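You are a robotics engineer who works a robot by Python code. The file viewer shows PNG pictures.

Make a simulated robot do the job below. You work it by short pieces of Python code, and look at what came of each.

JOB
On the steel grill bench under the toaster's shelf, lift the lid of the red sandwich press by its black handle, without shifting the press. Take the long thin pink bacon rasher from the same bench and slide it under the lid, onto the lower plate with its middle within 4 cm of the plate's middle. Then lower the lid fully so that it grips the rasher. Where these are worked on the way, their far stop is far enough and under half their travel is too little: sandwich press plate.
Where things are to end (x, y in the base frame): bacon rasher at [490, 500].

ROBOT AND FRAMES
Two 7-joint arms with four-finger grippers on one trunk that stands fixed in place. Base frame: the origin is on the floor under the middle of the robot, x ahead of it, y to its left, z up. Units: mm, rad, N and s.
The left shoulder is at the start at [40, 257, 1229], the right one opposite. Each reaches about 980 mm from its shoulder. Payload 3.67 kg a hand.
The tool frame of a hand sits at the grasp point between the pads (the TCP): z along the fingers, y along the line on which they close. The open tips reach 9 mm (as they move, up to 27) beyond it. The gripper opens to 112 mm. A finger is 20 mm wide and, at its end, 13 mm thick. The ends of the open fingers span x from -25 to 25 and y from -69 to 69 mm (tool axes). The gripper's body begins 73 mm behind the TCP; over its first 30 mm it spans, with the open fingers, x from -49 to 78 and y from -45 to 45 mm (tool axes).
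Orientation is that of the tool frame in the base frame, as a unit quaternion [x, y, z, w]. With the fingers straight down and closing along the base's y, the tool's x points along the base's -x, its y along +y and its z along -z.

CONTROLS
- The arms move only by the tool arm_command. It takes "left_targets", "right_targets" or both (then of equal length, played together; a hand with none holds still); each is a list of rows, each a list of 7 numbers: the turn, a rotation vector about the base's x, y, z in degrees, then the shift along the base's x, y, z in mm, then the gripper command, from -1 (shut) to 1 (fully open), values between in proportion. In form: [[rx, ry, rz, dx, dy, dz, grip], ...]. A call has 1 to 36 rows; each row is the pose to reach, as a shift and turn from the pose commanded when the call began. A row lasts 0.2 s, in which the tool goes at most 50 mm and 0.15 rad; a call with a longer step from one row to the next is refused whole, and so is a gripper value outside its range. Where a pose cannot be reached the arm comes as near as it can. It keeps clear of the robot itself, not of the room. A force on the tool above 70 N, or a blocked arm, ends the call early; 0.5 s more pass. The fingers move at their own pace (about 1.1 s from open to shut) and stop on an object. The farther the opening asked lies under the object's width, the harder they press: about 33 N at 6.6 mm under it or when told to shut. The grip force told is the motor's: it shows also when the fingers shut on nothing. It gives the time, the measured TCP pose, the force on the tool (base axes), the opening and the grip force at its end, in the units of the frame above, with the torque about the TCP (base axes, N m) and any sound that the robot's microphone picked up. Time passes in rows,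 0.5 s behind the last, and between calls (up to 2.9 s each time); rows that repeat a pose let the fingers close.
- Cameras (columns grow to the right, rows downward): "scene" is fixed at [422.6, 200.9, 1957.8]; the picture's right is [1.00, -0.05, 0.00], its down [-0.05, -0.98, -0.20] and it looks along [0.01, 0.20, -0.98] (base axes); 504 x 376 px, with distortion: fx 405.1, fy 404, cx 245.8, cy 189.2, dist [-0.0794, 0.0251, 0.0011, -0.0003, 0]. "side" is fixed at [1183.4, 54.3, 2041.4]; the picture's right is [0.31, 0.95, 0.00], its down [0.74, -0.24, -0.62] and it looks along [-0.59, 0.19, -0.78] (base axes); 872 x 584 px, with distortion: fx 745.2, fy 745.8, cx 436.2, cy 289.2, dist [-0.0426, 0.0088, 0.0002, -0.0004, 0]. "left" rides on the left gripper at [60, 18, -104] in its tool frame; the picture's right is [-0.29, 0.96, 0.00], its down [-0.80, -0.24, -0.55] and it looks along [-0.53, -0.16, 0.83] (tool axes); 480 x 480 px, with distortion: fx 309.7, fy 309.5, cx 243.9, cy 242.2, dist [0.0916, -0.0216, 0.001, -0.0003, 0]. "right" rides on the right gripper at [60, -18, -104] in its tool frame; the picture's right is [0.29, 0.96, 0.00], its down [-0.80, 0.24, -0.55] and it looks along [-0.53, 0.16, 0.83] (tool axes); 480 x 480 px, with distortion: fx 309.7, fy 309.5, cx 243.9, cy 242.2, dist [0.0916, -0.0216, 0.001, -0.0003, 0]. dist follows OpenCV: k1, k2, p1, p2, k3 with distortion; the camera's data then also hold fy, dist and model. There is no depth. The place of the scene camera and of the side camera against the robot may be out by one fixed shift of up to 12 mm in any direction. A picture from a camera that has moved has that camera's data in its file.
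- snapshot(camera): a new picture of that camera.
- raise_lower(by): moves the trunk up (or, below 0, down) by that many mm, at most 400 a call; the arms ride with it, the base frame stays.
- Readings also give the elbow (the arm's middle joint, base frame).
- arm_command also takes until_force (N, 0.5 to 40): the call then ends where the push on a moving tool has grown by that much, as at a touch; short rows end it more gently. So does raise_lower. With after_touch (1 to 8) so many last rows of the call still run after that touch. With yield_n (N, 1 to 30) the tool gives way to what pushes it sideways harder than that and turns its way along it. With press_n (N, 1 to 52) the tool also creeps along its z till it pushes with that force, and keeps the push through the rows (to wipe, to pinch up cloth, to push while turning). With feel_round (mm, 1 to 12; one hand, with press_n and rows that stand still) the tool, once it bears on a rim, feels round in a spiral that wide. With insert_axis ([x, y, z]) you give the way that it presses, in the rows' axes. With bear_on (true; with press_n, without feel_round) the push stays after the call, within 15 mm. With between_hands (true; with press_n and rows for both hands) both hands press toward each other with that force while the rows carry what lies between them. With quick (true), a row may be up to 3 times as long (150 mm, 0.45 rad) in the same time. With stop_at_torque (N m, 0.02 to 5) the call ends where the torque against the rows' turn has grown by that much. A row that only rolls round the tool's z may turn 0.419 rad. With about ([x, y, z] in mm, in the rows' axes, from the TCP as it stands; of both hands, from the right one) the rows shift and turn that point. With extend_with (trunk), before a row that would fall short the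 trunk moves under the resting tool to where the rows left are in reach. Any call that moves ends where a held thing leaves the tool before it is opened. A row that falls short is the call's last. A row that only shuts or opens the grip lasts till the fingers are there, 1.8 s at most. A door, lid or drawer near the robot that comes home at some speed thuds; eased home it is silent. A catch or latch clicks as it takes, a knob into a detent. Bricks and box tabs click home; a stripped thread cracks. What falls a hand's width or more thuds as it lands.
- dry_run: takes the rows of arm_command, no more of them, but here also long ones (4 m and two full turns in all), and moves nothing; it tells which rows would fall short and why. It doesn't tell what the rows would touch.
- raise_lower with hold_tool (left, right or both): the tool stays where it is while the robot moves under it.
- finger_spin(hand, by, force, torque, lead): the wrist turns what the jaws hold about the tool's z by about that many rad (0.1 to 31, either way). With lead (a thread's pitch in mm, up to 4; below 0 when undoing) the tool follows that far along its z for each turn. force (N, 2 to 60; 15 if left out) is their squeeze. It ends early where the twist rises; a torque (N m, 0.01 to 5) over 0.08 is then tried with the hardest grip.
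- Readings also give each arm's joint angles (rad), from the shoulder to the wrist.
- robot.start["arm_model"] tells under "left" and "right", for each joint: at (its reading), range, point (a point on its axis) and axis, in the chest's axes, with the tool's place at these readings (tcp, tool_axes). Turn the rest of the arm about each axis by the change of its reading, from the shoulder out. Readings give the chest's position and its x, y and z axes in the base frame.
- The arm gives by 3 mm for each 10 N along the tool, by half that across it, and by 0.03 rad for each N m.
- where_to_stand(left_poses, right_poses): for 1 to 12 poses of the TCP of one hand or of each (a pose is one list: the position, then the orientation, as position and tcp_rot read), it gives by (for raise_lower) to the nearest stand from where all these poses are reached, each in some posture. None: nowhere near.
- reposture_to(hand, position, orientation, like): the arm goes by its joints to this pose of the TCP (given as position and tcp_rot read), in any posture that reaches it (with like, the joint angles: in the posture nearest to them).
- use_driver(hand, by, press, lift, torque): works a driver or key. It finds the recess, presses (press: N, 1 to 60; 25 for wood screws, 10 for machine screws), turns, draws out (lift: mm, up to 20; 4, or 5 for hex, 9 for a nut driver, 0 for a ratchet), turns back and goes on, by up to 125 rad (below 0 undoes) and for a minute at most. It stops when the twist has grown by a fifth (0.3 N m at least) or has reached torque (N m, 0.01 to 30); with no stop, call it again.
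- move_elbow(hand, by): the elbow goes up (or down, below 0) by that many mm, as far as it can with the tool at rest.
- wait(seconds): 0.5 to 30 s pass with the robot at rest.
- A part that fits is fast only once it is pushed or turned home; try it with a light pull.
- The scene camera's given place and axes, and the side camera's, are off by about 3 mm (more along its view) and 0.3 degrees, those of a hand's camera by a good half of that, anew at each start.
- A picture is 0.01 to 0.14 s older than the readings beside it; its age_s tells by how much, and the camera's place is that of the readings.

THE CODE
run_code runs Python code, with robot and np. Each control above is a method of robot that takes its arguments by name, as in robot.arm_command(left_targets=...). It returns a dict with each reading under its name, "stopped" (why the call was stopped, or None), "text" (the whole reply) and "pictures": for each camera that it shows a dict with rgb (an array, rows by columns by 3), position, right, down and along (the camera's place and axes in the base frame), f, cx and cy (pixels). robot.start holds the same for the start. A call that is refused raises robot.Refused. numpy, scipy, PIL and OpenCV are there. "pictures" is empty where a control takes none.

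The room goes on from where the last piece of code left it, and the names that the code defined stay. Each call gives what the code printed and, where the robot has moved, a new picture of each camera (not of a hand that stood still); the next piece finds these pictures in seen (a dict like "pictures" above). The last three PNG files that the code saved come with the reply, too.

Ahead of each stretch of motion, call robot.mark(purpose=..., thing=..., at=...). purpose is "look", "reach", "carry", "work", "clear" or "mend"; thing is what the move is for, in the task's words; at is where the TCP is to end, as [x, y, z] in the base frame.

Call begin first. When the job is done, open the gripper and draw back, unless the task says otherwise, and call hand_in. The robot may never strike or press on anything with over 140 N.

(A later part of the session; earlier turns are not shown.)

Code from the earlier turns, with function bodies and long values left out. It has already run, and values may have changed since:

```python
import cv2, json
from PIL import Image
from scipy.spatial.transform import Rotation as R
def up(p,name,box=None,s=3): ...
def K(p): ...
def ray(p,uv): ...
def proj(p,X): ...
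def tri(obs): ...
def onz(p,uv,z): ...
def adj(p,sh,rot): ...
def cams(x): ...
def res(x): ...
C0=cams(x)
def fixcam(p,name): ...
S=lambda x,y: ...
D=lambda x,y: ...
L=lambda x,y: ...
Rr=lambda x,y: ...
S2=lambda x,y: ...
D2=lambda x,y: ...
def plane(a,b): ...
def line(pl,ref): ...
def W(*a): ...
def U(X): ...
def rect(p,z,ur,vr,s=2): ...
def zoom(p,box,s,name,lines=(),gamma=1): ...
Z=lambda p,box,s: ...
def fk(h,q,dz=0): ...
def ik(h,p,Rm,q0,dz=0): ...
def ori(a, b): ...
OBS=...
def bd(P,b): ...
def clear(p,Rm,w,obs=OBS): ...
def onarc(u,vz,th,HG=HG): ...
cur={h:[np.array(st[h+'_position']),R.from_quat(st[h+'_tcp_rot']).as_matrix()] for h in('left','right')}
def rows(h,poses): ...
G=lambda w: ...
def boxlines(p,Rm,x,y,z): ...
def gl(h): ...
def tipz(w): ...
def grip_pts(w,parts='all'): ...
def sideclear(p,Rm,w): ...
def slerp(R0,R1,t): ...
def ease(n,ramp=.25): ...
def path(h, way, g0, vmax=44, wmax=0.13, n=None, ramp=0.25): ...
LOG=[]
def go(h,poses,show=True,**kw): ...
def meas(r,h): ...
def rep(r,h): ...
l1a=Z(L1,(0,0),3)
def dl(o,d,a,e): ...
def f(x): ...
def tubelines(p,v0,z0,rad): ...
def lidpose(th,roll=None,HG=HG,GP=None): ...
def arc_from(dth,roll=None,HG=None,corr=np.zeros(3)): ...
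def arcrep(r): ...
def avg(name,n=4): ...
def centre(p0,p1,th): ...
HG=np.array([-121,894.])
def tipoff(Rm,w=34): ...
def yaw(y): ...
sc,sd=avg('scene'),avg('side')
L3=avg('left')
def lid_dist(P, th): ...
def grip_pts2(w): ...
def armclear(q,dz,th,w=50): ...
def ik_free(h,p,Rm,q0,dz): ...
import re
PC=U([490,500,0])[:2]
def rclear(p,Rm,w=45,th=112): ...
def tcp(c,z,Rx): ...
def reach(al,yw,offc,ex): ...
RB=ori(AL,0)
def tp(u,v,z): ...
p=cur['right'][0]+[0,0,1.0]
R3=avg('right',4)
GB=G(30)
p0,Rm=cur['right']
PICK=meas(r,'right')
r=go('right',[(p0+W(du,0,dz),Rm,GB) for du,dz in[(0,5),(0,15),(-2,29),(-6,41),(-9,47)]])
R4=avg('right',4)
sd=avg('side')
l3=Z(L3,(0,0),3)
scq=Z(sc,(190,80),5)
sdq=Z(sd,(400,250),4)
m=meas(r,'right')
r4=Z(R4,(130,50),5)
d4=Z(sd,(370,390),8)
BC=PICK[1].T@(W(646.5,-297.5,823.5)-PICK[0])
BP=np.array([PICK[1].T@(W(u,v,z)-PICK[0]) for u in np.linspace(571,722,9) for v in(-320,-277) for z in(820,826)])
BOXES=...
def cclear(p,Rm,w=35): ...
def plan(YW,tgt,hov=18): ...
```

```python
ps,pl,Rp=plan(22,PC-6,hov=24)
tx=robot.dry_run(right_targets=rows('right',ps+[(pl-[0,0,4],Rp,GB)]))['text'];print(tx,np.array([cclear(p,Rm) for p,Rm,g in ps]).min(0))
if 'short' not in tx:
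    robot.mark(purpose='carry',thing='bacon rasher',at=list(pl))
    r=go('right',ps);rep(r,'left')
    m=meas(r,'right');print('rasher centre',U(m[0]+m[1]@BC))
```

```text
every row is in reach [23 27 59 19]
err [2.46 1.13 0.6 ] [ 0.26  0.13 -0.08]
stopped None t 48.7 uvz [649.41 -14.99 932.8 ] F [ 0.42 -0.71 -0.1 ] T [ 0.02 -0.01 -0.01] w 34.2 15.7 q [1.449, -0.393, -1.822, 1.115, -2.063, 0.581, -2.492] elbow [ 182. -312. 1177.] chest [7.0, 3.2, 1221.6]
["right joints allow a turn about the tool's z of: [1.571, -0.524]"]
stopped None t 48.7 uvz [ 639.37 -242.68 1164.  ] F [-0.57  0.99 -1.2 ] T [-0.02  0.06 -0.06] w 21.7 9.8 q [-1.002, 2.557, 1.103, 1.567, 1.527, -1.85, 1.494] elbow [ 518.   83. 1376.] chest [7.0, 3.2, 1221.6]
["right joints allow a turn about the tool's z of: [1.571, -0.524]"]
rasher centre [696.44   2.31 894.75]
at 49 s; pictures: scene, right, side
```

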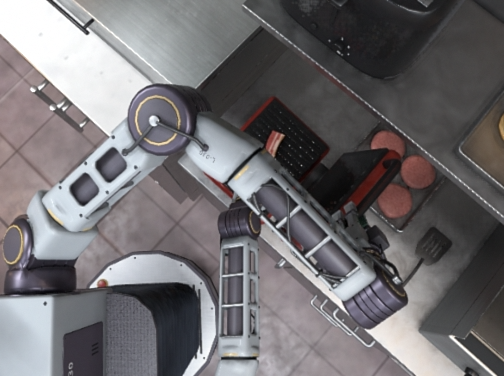

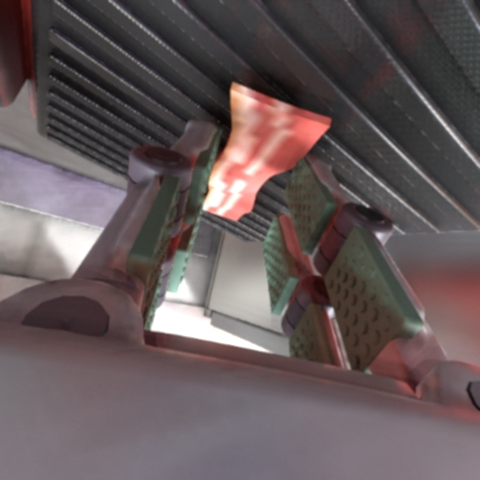

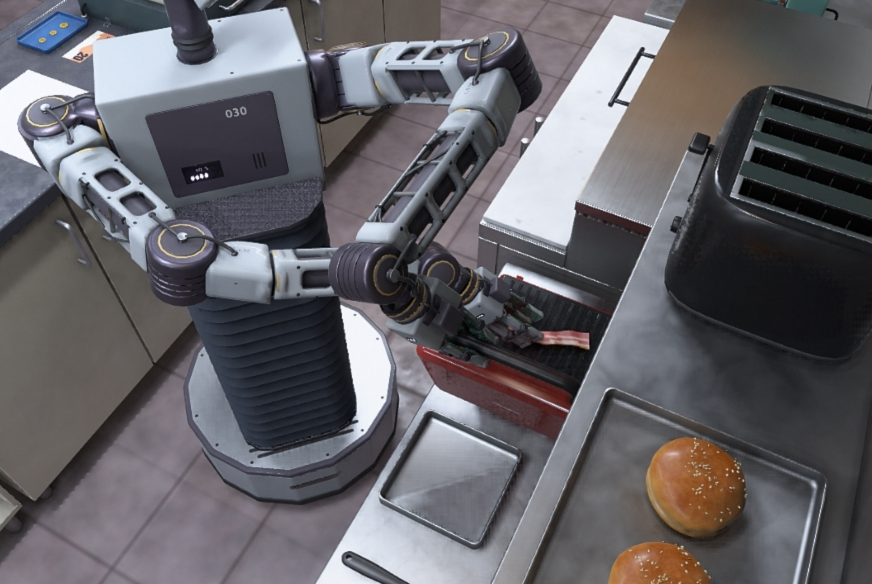

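```python
p0,Rm=cur['right']
ps=[(p0-[0,0,d],Rm,GB) for d in [5,10,14]+list(np.arange(16.5,37,2.5))]
tx=robot.dry_run(right_targets=rows('right',ps))['text'];print(tx)
if 'short' not in tx or int(re.search(r'row (\d+)',tx).group(1))>9:
    r=go('right',ps,until_force=2.0)
    m=meas(r,'right');print('rasher centre',U(m[0]+m[1]@BC),'floor equiv',m[0][2]-37.2)
```

```text
every row is in reach
stopped stopped in row 3 (right hand): the force on the tool changed by as much as was asked; the commanded pose now lies on the row's line, as far along as the tool got t 49.7 uvz [647.21 -16.9  929.3 ] F [0.99 0.14 1.1 ] T [ 0.07 -0.   -0.01] w 34.2 15.4 q [1.443, -0.393, -1.827, 1.11, -2.065, 0.574, -2.491] elbow [ 180. -312. 1175.] chest [7.0, 3.0, 1221.6]
["right joints allow a turn about the tool's z of: [1.745, -0.524]", "stopped in row 3 (right hand): the force on the tool changed by as much as was asked; the commanded pose now lies on the row's line, as far along as the tool got"]
rasher centre [694.36   0.42 891.4 ] floor equiv 892.0999999999999
at 50 s; pictures: scene, right, side
```

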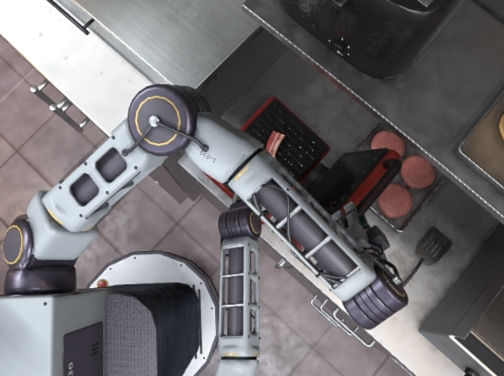

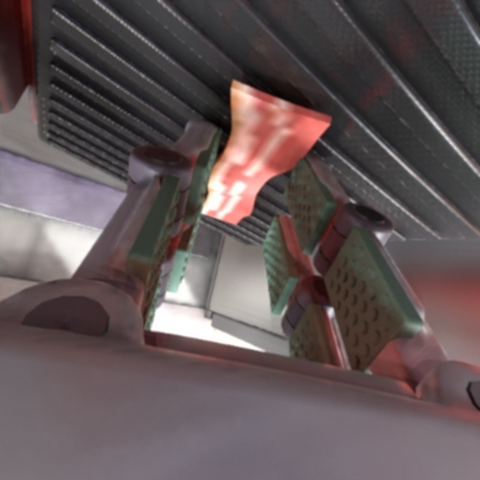

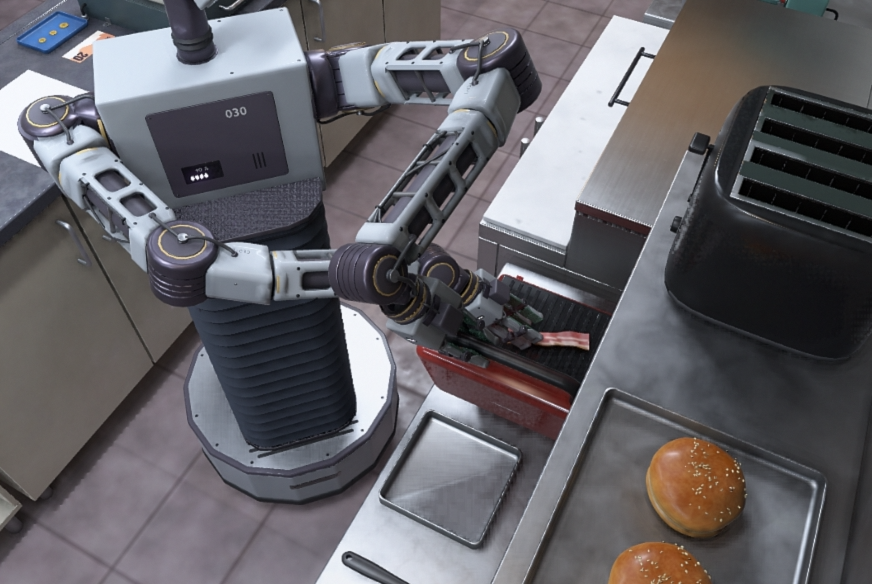

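```python
R5=avg('right',5);sd=avg('side');sc=avg('scene');L5=avg('left')
zoom(R5,(0,0,480,300),3,'a.png',gamma=.7)
zoom(sd,(470,255,630,385),8,'b.png',gamma=.6)
zoom(sc,(225,85,345,195),9,'c.png',gamma=.6)
w_=robot.wait(seconds=.6);rep(w_,'right')
```

```text
stopped None t 50.3 uvz [648.49 -16.62 929.  ] F [ 0.21 -0.49 -0.1 ] T [-0.    0.04 -0.02] w 34.2 15.3 q [1.445, -0.391, -1.827, 1.112, -2.066, 0.576, -2.491] elbow [ 181. -314. 1178.] chest [7.0, 3.1, 1221.6]
at 50 s; pictures: scene, side, a.png, b.png, c.png
```

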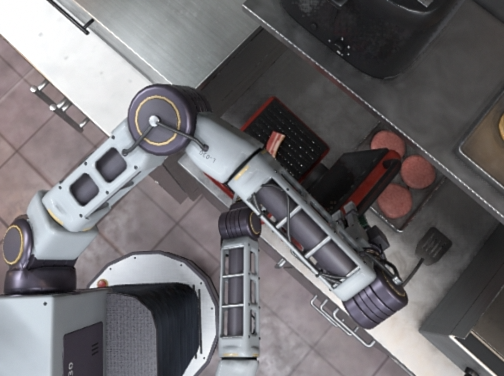

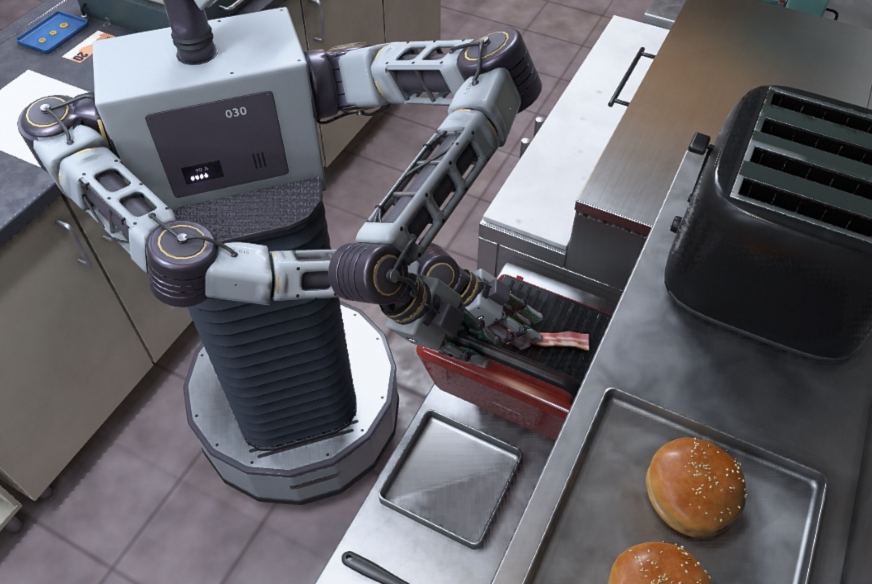

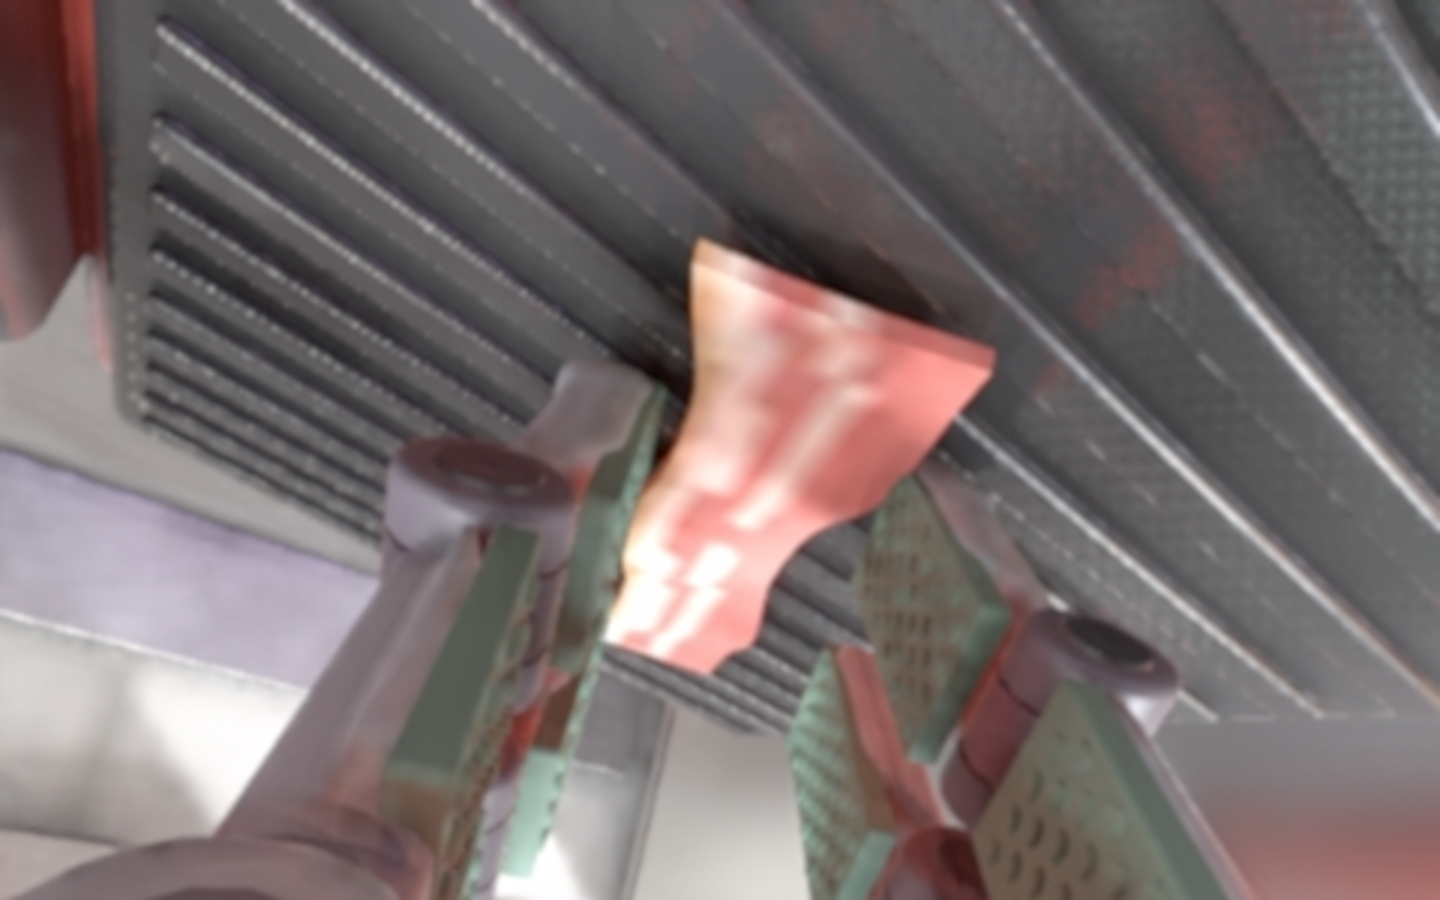

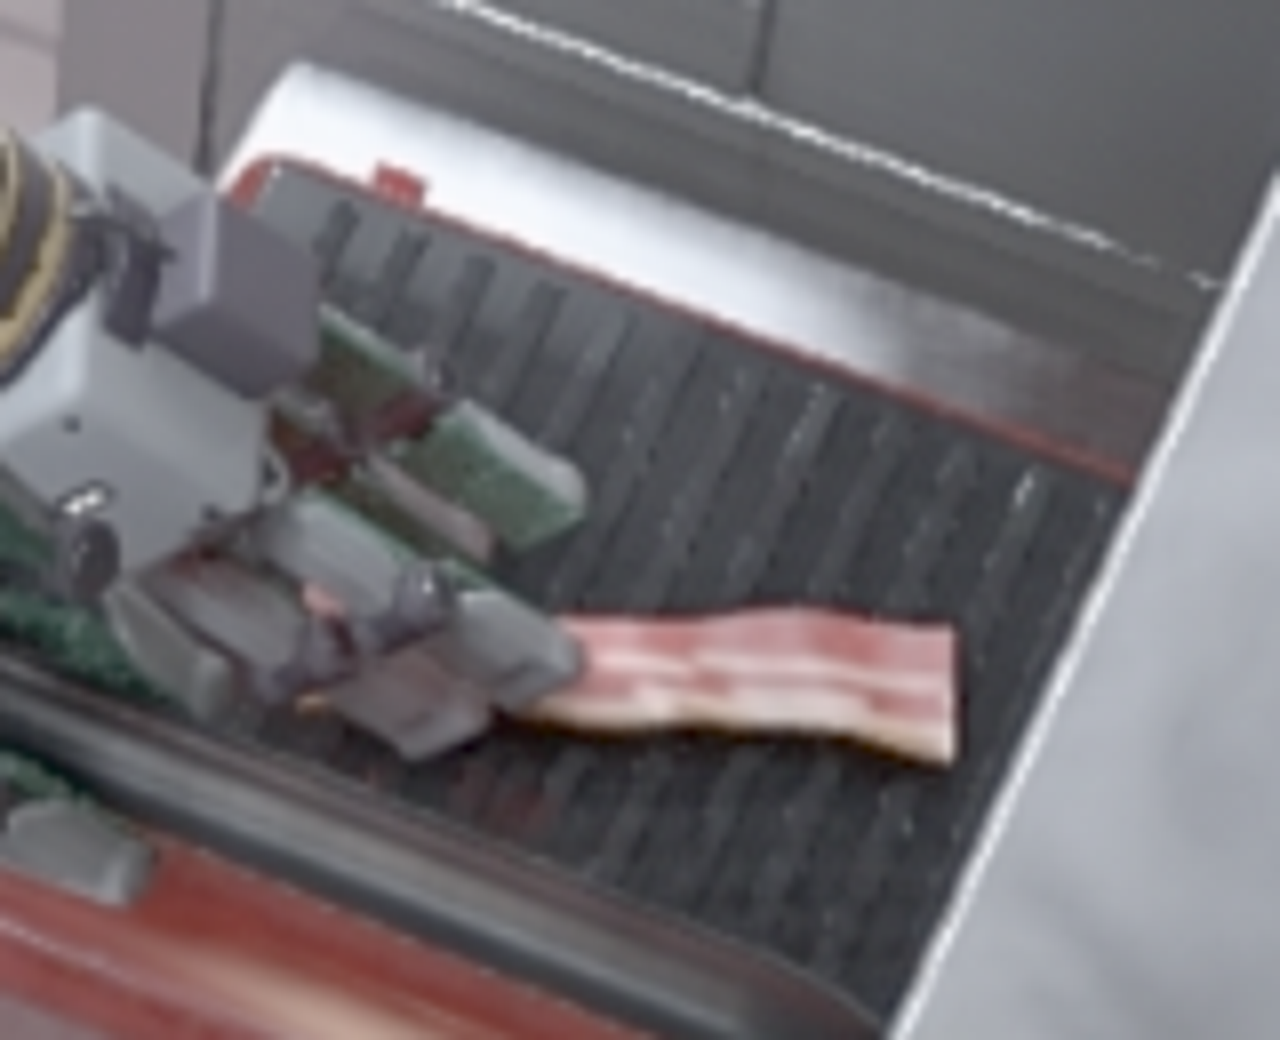

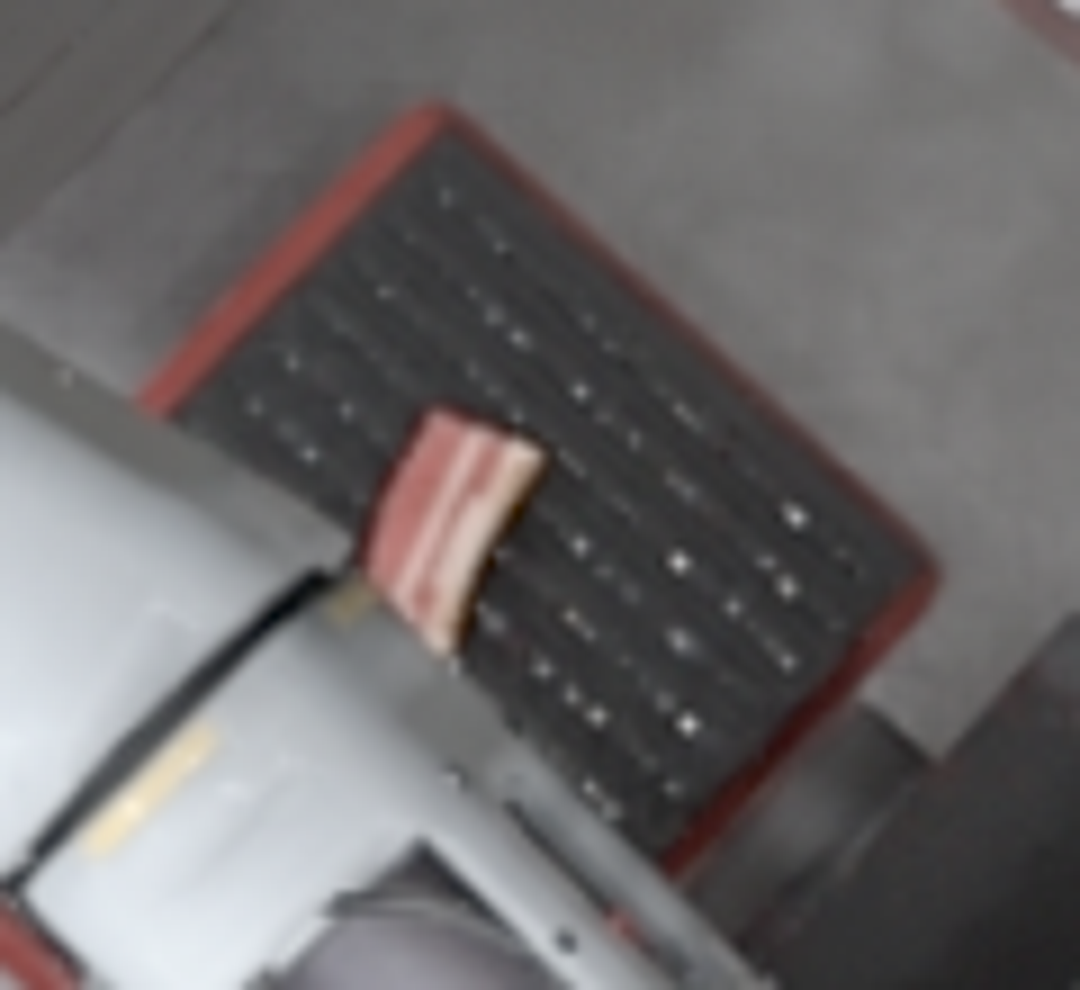

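```python
r5=Z(R5,(0,0),3);d5=Z(sd,(470,255),8);s5=Z(sc,(225,85),9)
for k,v in {'plate far hinge':[r5(122,412),s5(925,562)],'plate far hinge b':[r5(122,412),l3(770,268)],'plate far handle':[r5(750,733),s5(452,122)],
  'last rib end':[r5(143,428),l3(783,228)],
  'rasher far +v':[r5(712,674),d5(955,628),s5(432,408)],'rasher far -v':[d5(952,765),s5(543,447)]}.items():
    X,e=tri(v);print(k,U(X),e)
# rib pitch gives the rib height: pitch from the side view, then from the hand view for trial heights
for z in(870,880,890):
    a=[U(onz(*d5(*p),z))[0] for p in[(345,215),(415,240),(480,265),(550,292),(820,392),(1030,475),(1100,503)]]
    b=[U(onz(*r5(*p),z))[0] for p in[(1400,70),(1200,260),(1100,385),(1050,490)]]+[U(onz(*r5(*p),z))[0] for p in[(490,10),(295,8),(165,30),(160,122),(157,192),(155,255)]]
    print(z,np.array(a),np.array(b))
```

```text
plate far hinge [835.05 -97.05 869.68] [0.9, 0.9]
plate far hinge b [834.03 -97.61 870.09] [0.4, 0.4]
plate far handle [834.5  104.17 899.54] [2.4, 2.4]
last rib end [813.51 -91.29 878.15] [0.7, 0.7]
rasher far +v [761.06  43.86 900.17] [0.8, 1.6, 1.1]
rasher far -v [774.55  11.59 893.58] [1.9, 1.9]
870 [577.96 596.81 614.44 633.3  704.45 759.14 777.16] [588.   612.37 636.05 662.96 645.07 662.21 678.68 697.89 716.63 737.88]
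880 [580.47 599.17 616.64 635.34 705.87 760.09 777.96] [583.12 604.59 625.45 649.16 633.4  648.49 663.01 679.93 696.44 715.15]
890 [582.98 601.52 618.84 637.38 707.3  761.05 778.77] [578.24 596.81 614.85 635.36 621.73 634.78 647.33 661.97 676.24 692.43]
at 50 s; pictures: none, as the robot has not moved
```

```python
zoom(L5,(200,0,440,130),5,'a.png',gamma=.6)
# where the level base would be
base=[[553,-98,850],[848,-98,850],[848,118,850],[553,118,850],[553,-98,850]]
plate=[[565,-97,870],[835,-97,870],[835,110,870],[565,110,870],[565,-97,870]]
a=zoom(sc,(190,80,350,235),6,None,[plate],gamma=.6)
b=zoom(C0['scene'],(190,80,350,235),6,None,[plate],gamma=.6)
Image.fromarray(np.concatenate([a,b],1)).save('b.png')
zoom(R5,(0,0,480,300),3,'c.png',[[[660,-97,870],[835,-97,870],[835,110,870],[620,110,870]]],gamma=.7)
for z in(870,880,890,900):
    print(z,'hand',U(onz(*r5(1300,716),z)),U(onz(*r5(1420,713),z)),'side',U(onz(*d5(275,168),z)),U(onz(*d5(1120,485),z)),'scene',U(onz(*s5(452,122),z)),U(onz(*s5(175,412),z)))
```

```text
870 hand [694.99 206.23 870.  ] [665.8  206.85 870.  ] side [556.07 120.21 870.  ] [779.73 122.65 870.  ] scene [847.01 109.33 870.  ] [715.49 109.38 870.  ]
880 hand [677.38 172.45 880.  ] [651.66 173.   880.  ] side [558.77 112.35 880.  ] [780.51 114.77 880.  ] scene [843.22 106.9  880.  ] [712.91 106.95 880.  ]
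890 hand [659.76 138.68 890.  ] [637.52 139.15 890.  ] side [561.47 104.49 890.  ] [781.29 106.89 890.  ] scene [839.42 104.47 890.  ] [710.33 104.52 890.  ]
900 hand [642.14 104.9  900.  ] [623.38 105.3  900.  ] side [564.17  96.64 900.  ] [782.08  99.02 900.  ] scene [835.62 102.04 900.  ] [707.75 102.09 900.  ]
at 50 s; pictures: a.png, b.png, c.png
```

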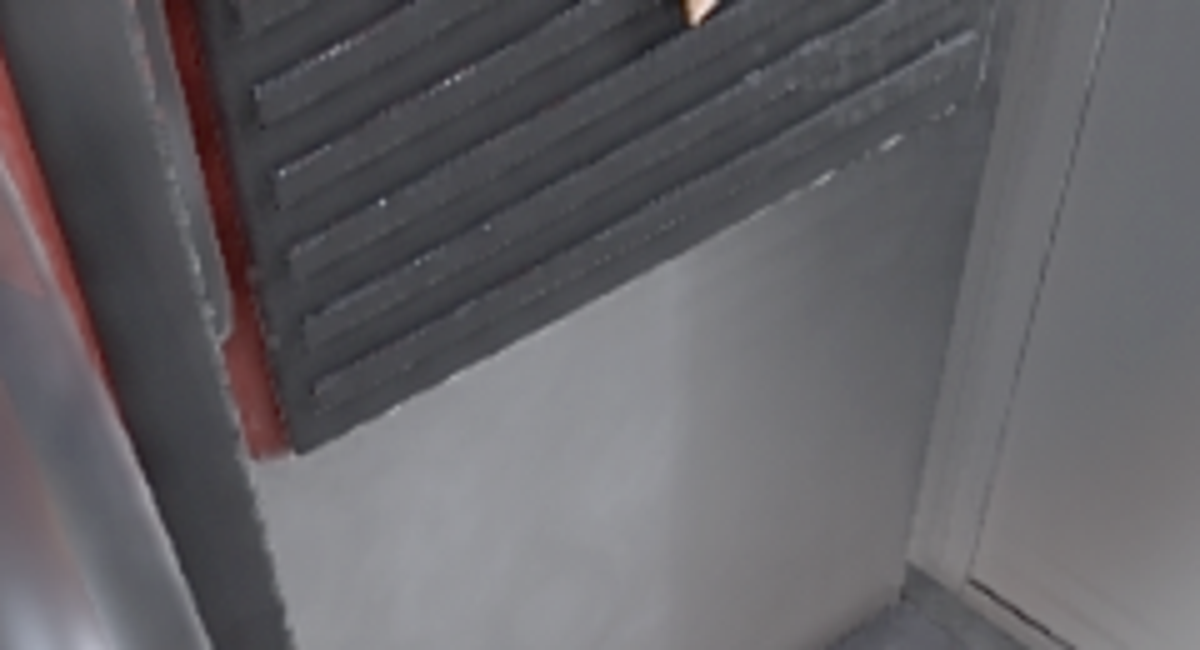

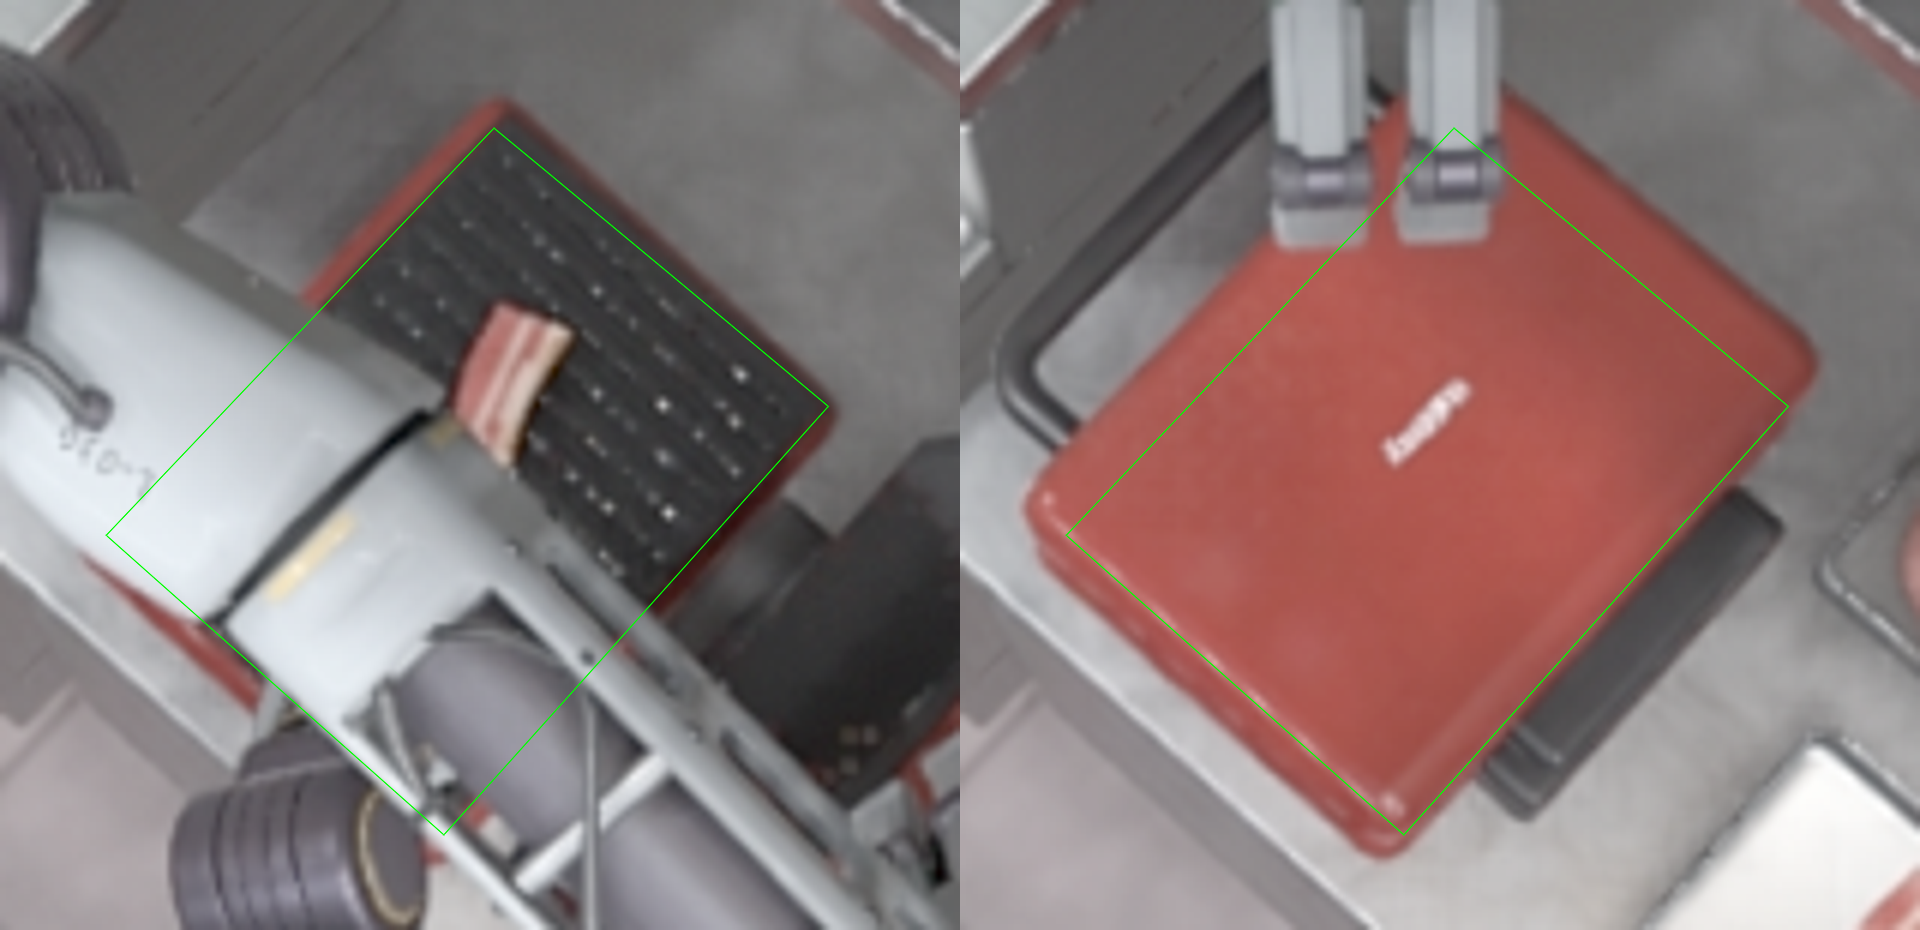

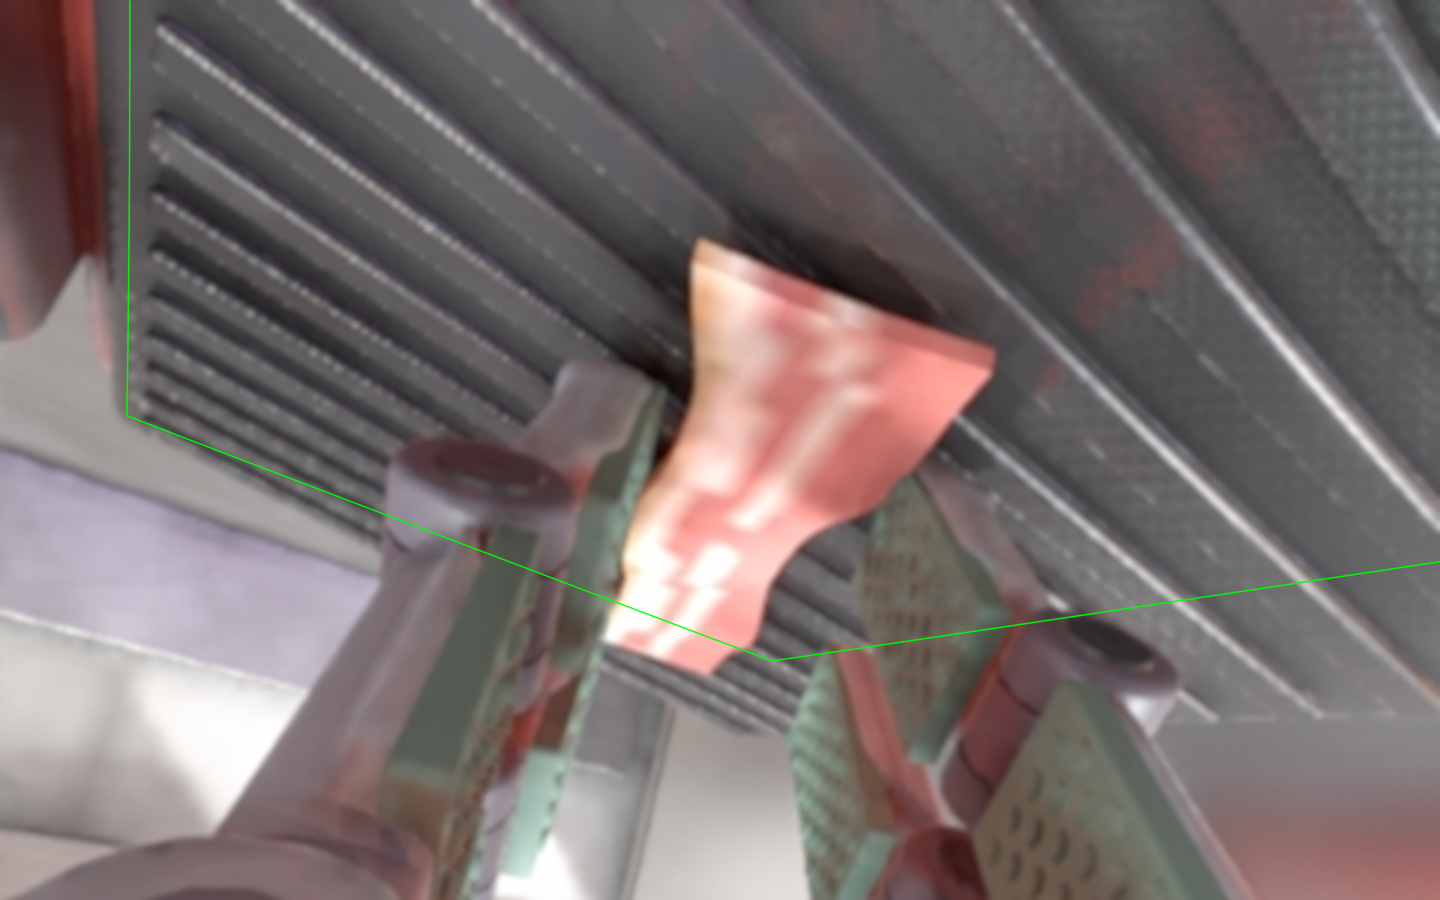

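```python
mR=meas(w_,'right');mL=meas(w_,'left')
for th in(112,101,99,97):
    for dz in(0,16):
        p=mR[0]-[0,0,dz];g=grip_pts2(50);P=U(g@mR[1].T+p);dd=lid_dist(P,th)
        print(th,dz,round(dd.min()),g[dd.argmin()],round(lid_dist(U(p-mR[1][:,2]*221)[None],th).min()-55))
PV=np.array([-85,817.])
g=U(mL[0])
back=[onarc(g[0],g[1:],-t,PV) for t in 8.5*ease(6,.3)]
e=U(back[-1]);print(e,np.linalg.norm(e[1:]-HG),np.degrees(np.arctan2(*(e[1:]-HG)[::-1]))-2.4)
```

```text
112 0 26 [ 85. -35. -85.] 56
112 16 26 [ 71.25 -35.   -95.  ] 51
101 0 20 [ 85. -35. -85.] 31
101 16 20 [ 71.25 -35.   -95.  ] 29
99 0 19 [ 85. -35. -85.] 27
99 16 19 [  30.  -42. -130.] 25
97 0 16 [   0.  -48. -165.] 23
97 16 15 [   0.  -48. -165.] 21
[ 639.37 -189.66 1183.49] 297.5250242021072 100.941887307303
at 50 s; pictures: none, as the robot has not moved
```

```python
cur['left']=mL;GL=G(19)
pts_=[onarc(g[0],g[1:],-t,PV) for t in [0.8,2.4,4.2,5.8,7.0,7.9,8.5]]
e=U(pts_[-1]);pts_+=[onarc(e[0],e[1:],-t,HG) for t in (0.7,1.4,1.8)]
ps=[(p,mL[1],GL) for p in pts_]+[(pts_[-1],mL[1],GL)]
tx=robot.dry_run(left_targets=rows('left',ps))['text'];print(tx)
if 'short' not in tx:
    robot.mark(purpose='mend',thing='sandwich press',at=list(pts_[-1]))
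    r=go('left',ps);rep(r,'right');arcrep(r)
    R6=avg('right',4)
    zoom(R6,(0,0,480,300),3,'c.png',[[[660,-88,872],[835,-88,872],[835,110,872],[620,110,872]]],gamma=.7)
```

```text
every row is in reach
err [ 0.42  0.5  -0.01] [-0.14 -0.05 -0.05]
stopped None t 52.9 uvz [ 639.79 -180.03 1185.5 ] F [-1.48 -0.92 -1.3 ] T [-0.12  0.06 -0.05] w 21.7 10.0 q [-0.808, 2.436, 0.96, 1.742, 1.595, -1.815, 1.487] elbow [ 511.  143. 1405.] chest [7.2, 3.2, 1221.6]
["left joints allow a turn about the tool's z of: [4.363, -1.396]"]
stopped None t 52.9 uvz [648.63 -16.62 929.1 ] F [ 0.42  0.14 -0.7 ] T [0.01 0.01 0.02] w 34.2 15.0 q [1.445, -0.391, -1.827, 1.114, -2.066, 0.576, -2.489] elbow [ 181. -314. 1178.] chest [7.2, 3.2, 1221.6]
["left joints allow a turn about the tool's z of: [4.363, -1.396]"]
297.5 2.5 Fu 1.8 Fr -3.8 Ft 3.1
296.8 20.0 Fu 3.7 Fr 1.3 Ft -3.8
298.2 35.8 Fu -1.4 Fr 3.4 Ft -3.0
297.0 78.0 Fu 1.8 Fr -2.1 Ft 0.7
296.0 114.3 Fu -2.7 Fr -0.5 Ft -0.1
296.1 114.3 Fu -2.5 Fr -1.0 Ft -1.0
297.4 101.4 Fu -1.5 Fr -1.1 Ft 1.2
at 53 s; pictures: scene, left, side, c.png
```

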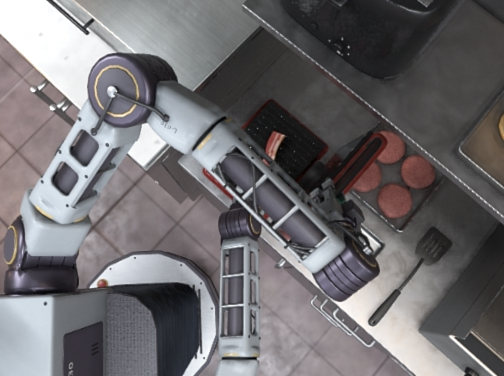

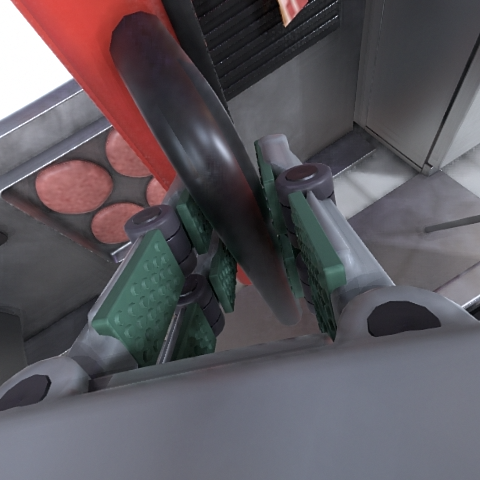

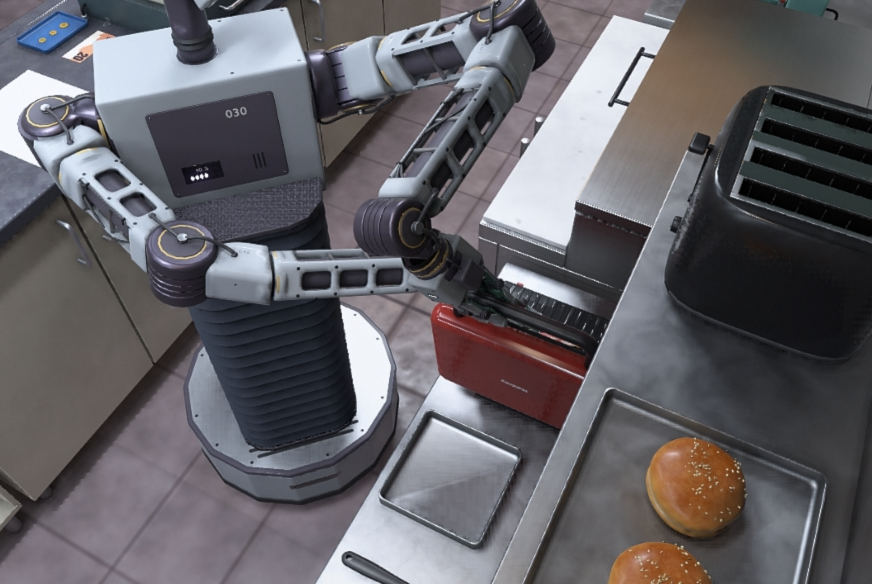

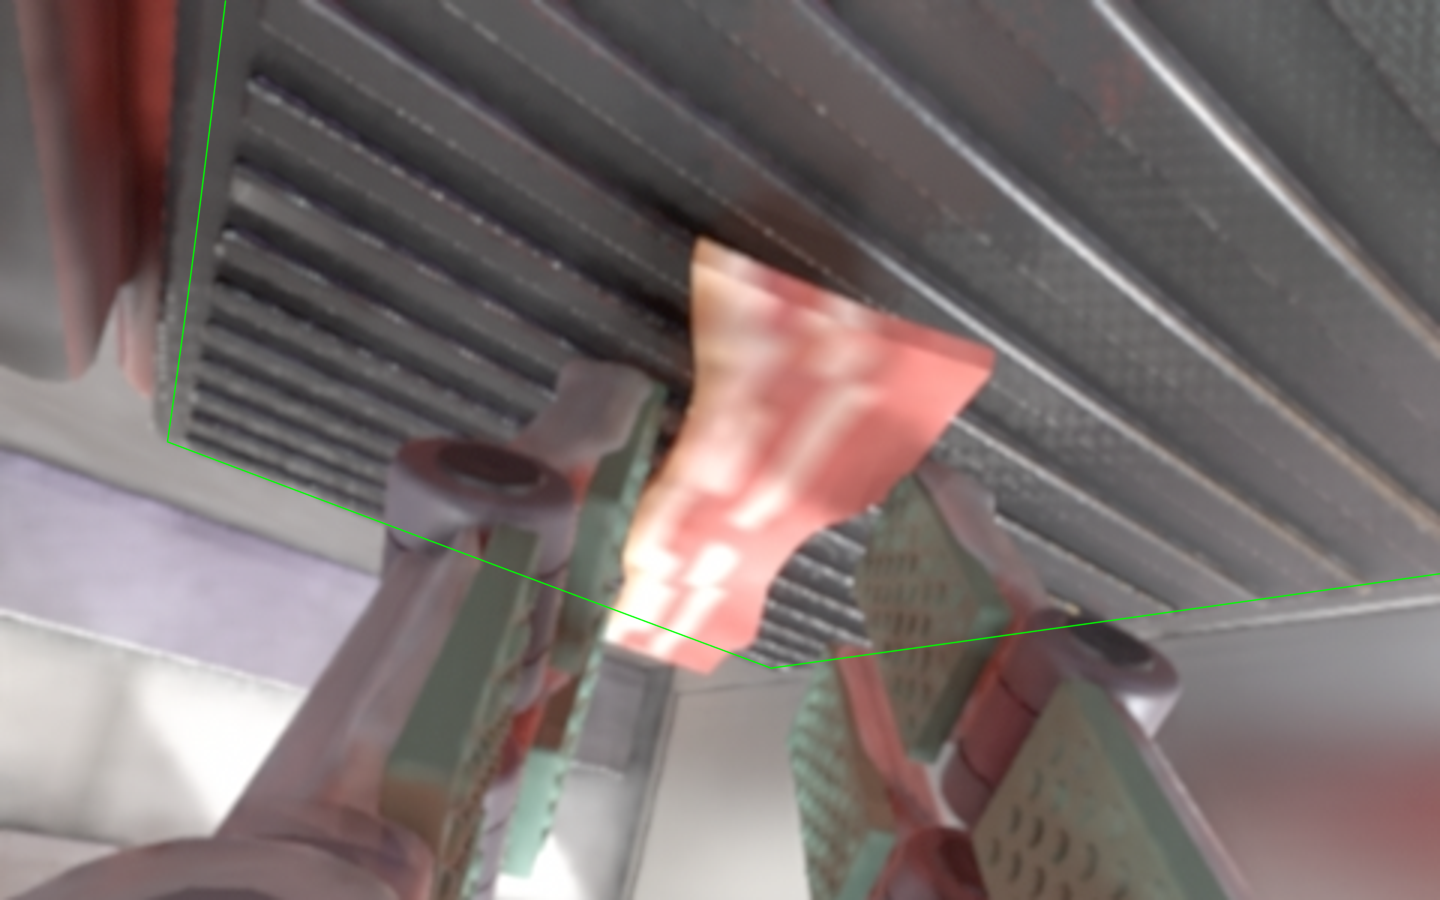

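```python
cur['right']=meas(r,'right');p0,Rm=cur['right']
for sh in(4,2,0):
    ps=[(p0+W(0,sh*min(1,d/9),-d),Rm,GB) for d in [4.5,9]+list(np.arange(11,28,2))]
    tx=robot.dry_run(right_targets=rows('right',ps))['text'];print(sh,tx[:140])
    if 'short' not in tx:break
robot.mark(purpose='carry',thing='bacon rasher',at=list(ps[-5][0]))
r=go('right',ps,until_force=2.0)
m=meas(r,'right');print('rasher centre',U(m[0]+m[1]@BC),'floor equiv',m[0][2]-37.2)
```

```text
4 every row is in reach
stopped stopped in row 6 (right hand): the force on the tool changed by as much as was asked; the commanded pose now lies on the row's line, as far along as the tool got t 54.6 uvz [647.36 -12.37 914.3 ] F [ 1.06 -0.07 -0.6 ] T [-0.01 -0.01  0.02] w 34.2 15.2 q [1.4, -0.403, -1.831, 1.084, -2.101, 0.569, -2.494] elbow [ 183. -307. 1164.] chest [5.9, 3.2, 1224.9]
["right joints allow a turn about the tool's z of: [1.222, -0.524]", "stopped in row 6 (right hand): the force on the tool changed by as much as was asked; the commanded pose now lies on the row's line, as far along as the tool got"]
rasher centre [694.45   5.17 876.44] floor equiv 877.0999999999999
at 55 s; pictures: scene, right, side
```

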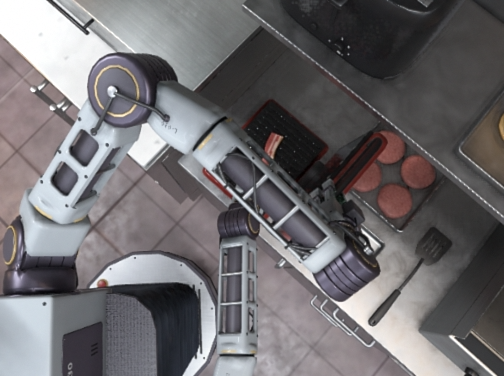

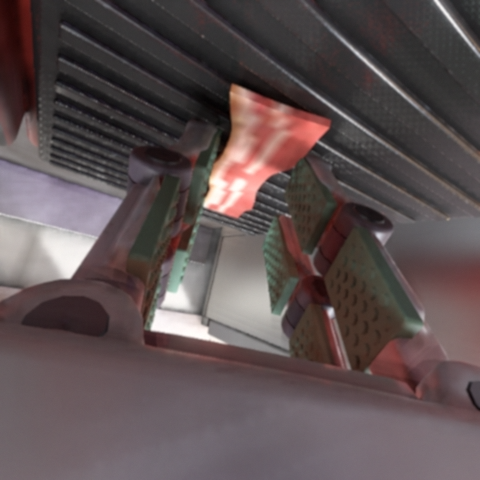

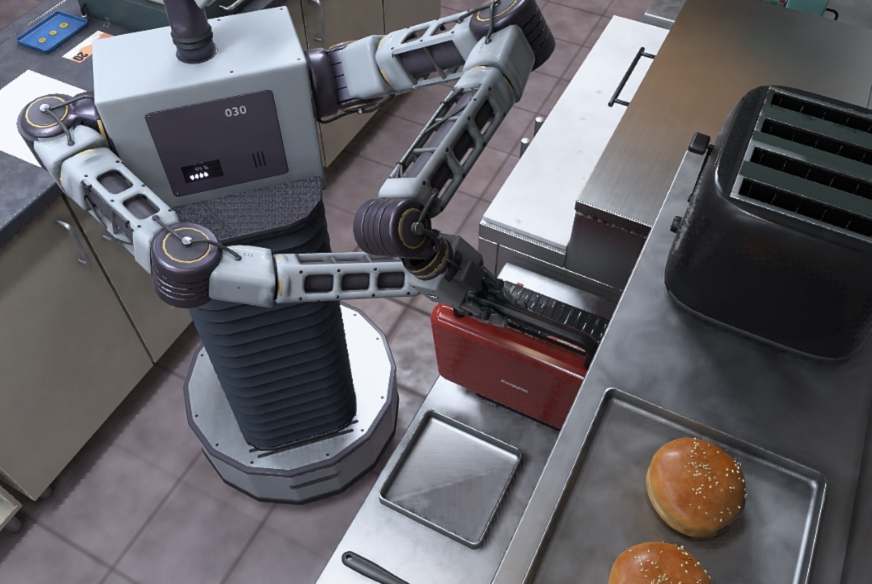

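```python
p0,Rm=cur['right'];u0=U(p0);GO=G(48)
first=[(p0+[0,0,.3],Rm,G(42)),(p0+[0,0,.8],Rm,GO)]
sv=cur['right'];cur['right']=[first[-1][0],Rm]
rest=path('right',[(W(u0+[-8,-1,16]),Rm,GO),(W(530,-42,962),Rm,GO),(W(430,-120,985),yaw(-12)@Rm,GO)],GO,vmax=40,ramp=.3)
cur['right']=sv;ps=first+rest
print(len(ps),[round(lid_dist(U(grip_pts2(48)@R_.T+p),99).min()) for p,R_,g in ps],[U(p).round() for p,_,_ in ps[:6]])
tx=robot.dry_run(right_targets=rows('right',ps))['text'];print(tx)
if 'short' not in tx:
    robot.mark(purpose='clear',thing='bacon rasher',at=list(ps[-1][0]))
    r=go('right',ps);rep(r,'left')
```

```text
11 [23, 23, 24, 29, 37, 34, 36, 34, 51, 71, 81] [array([647., -12., 915.]), array([647., -12., 915.]), array([642., -13., 927.]), array([625., -15., 939.]), array([589., -21., 950.]), array([549., -32., 958.])]
every row is in reach
err [-0.72  0.15  1.  ] [-0.09 -0.23 -0.09]
stopped None t 57.7 uvz [ 429.28 -119.85  986.  ] F [ 0.28 -0.14  0.1 ] T [-0.01 -0.01 -0.04] w 48.6 0.1 q [1.534, 0.211, -1.777, 2.105, -2.515, 0.998, -1.887] elbow [  65. -486. 1206.] chest [5.3, 1.7, 1223.7]
["right joints allow a turn about the tool's z of: [5.76, -2.269]"]
stopped None t 57.7 uvz [ 639.79 -180.45 1185.5 ] F [-1.91 -0.35 -1.8 ] T [ 0.02  0.02 -0.03] w 21.7 10.0 q [-0.812, 2.435, 0.956, 1.74, 1.593, -1.812, 1.485] elbow [ 511.  146. 1408.] chest [5.3, 1.7, 1223.7]
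["right joints allow a turn about the tool's z of: [5.76, -2.269]"]
at 58 s; pictures: scene, right, side
```

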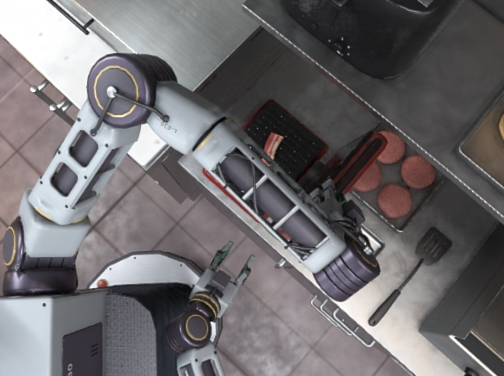

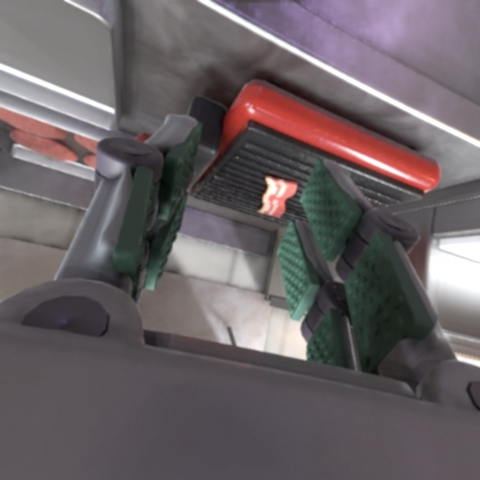

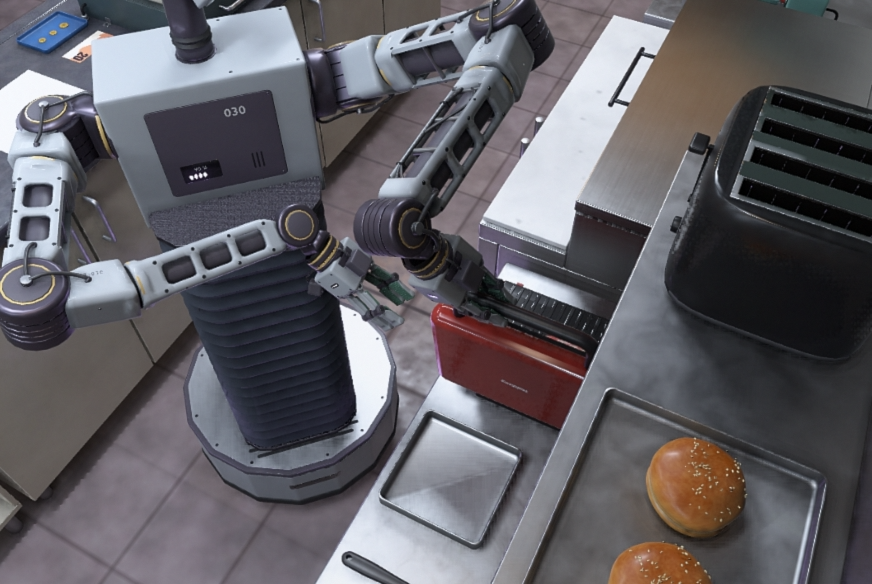

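```python
R7=avg('right',4);im=R7['rgb'].astype(int)
ov=rect(R7,879,(540,860),(-110,130),3)
def mk(u,v):return (int((130-v)*3),int((860-u)*3))
cv2.circle(ov,mk(*PC),int(40*3),(0,255,0),1);cv2.drawMarker(ov,mk(*PC),(0,255,0))
Image.fromarray(ov).save('a.png')
cur['left']=meas(r,'left');mL=cur['left']
b_now=np.degrees(U(R.from_matrix(mL[1]@meas(LOG[2],'left')[1].T).as_rotvec()));print('roll from grasp',b_now)
def ang_of(p):
    d=U(p)[1:]-HG;return np.degrees(np.arctan2(d[1],d[0]))-2.5
th0=ang_of(mL[0]);print(th0)
cr=np.array([-.6,0,-.6])
ps=[(*arc_from(-t,0,corr=cr*min(1,t/8)),GL) for t in (th0-b_now[0])*ease(13,.25)]
tx=robot.dry_run(left_targets=rows('left',ps))['text'];print(tx)
if 'short' not in tx:
    robot.mark(purpose='work',thing='lid of the sandwich press',at=list(meas(LOG[2],'left')[0]))
    r=go('left',ps);arcrep(r)
```

```text
roll from grasp [47.39  0.92 -0.35]
99.02780000560286
every row is in reach
err [-0.11  0.92 -1.35] [-0.32 -0.01  0.45]
stopped None t 60.8 uvz [ 639.08   71.13 1119.8 ] F [0.92 3.46 0.8 ] T [-0.15  0.11  0.3 ] w 21.7 10.2 q [0.251, 1.939, -0.136, 2.316, 1.36, -1.721, 1.349] elbow [ 445.  386. 1347.] chest [4.2, 2.8, 1223.1]
["left joints allow a turn about the tool's z of: [4.363, -1.745]"]
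297.5 2.5 Fu 1.8 Fr -3.8 Ft 3.1
296.8 20.0 Fu 3.7 Fr 1.3 Ft -3.8
298.2 35.8 Fu -1.4 Fr 3.4 Ft -3.0
297.0 78.0 Fu 1.8 Fr -2.1 Ft 0.7
296.0 114.3 Fu -2.7 Fr -0.5 Ft -0.1
296.1 114.3 Fu -2.5 Fr -1.0 Ft -1.0
297.4 101.4 Fu -1.5 Fr -1.1 Ft 1.2
296.5 49.6 Fu 0.9 Fr 2.9 Ft -2.1
at 61 s; pictures: scene, left, side, a.png
```

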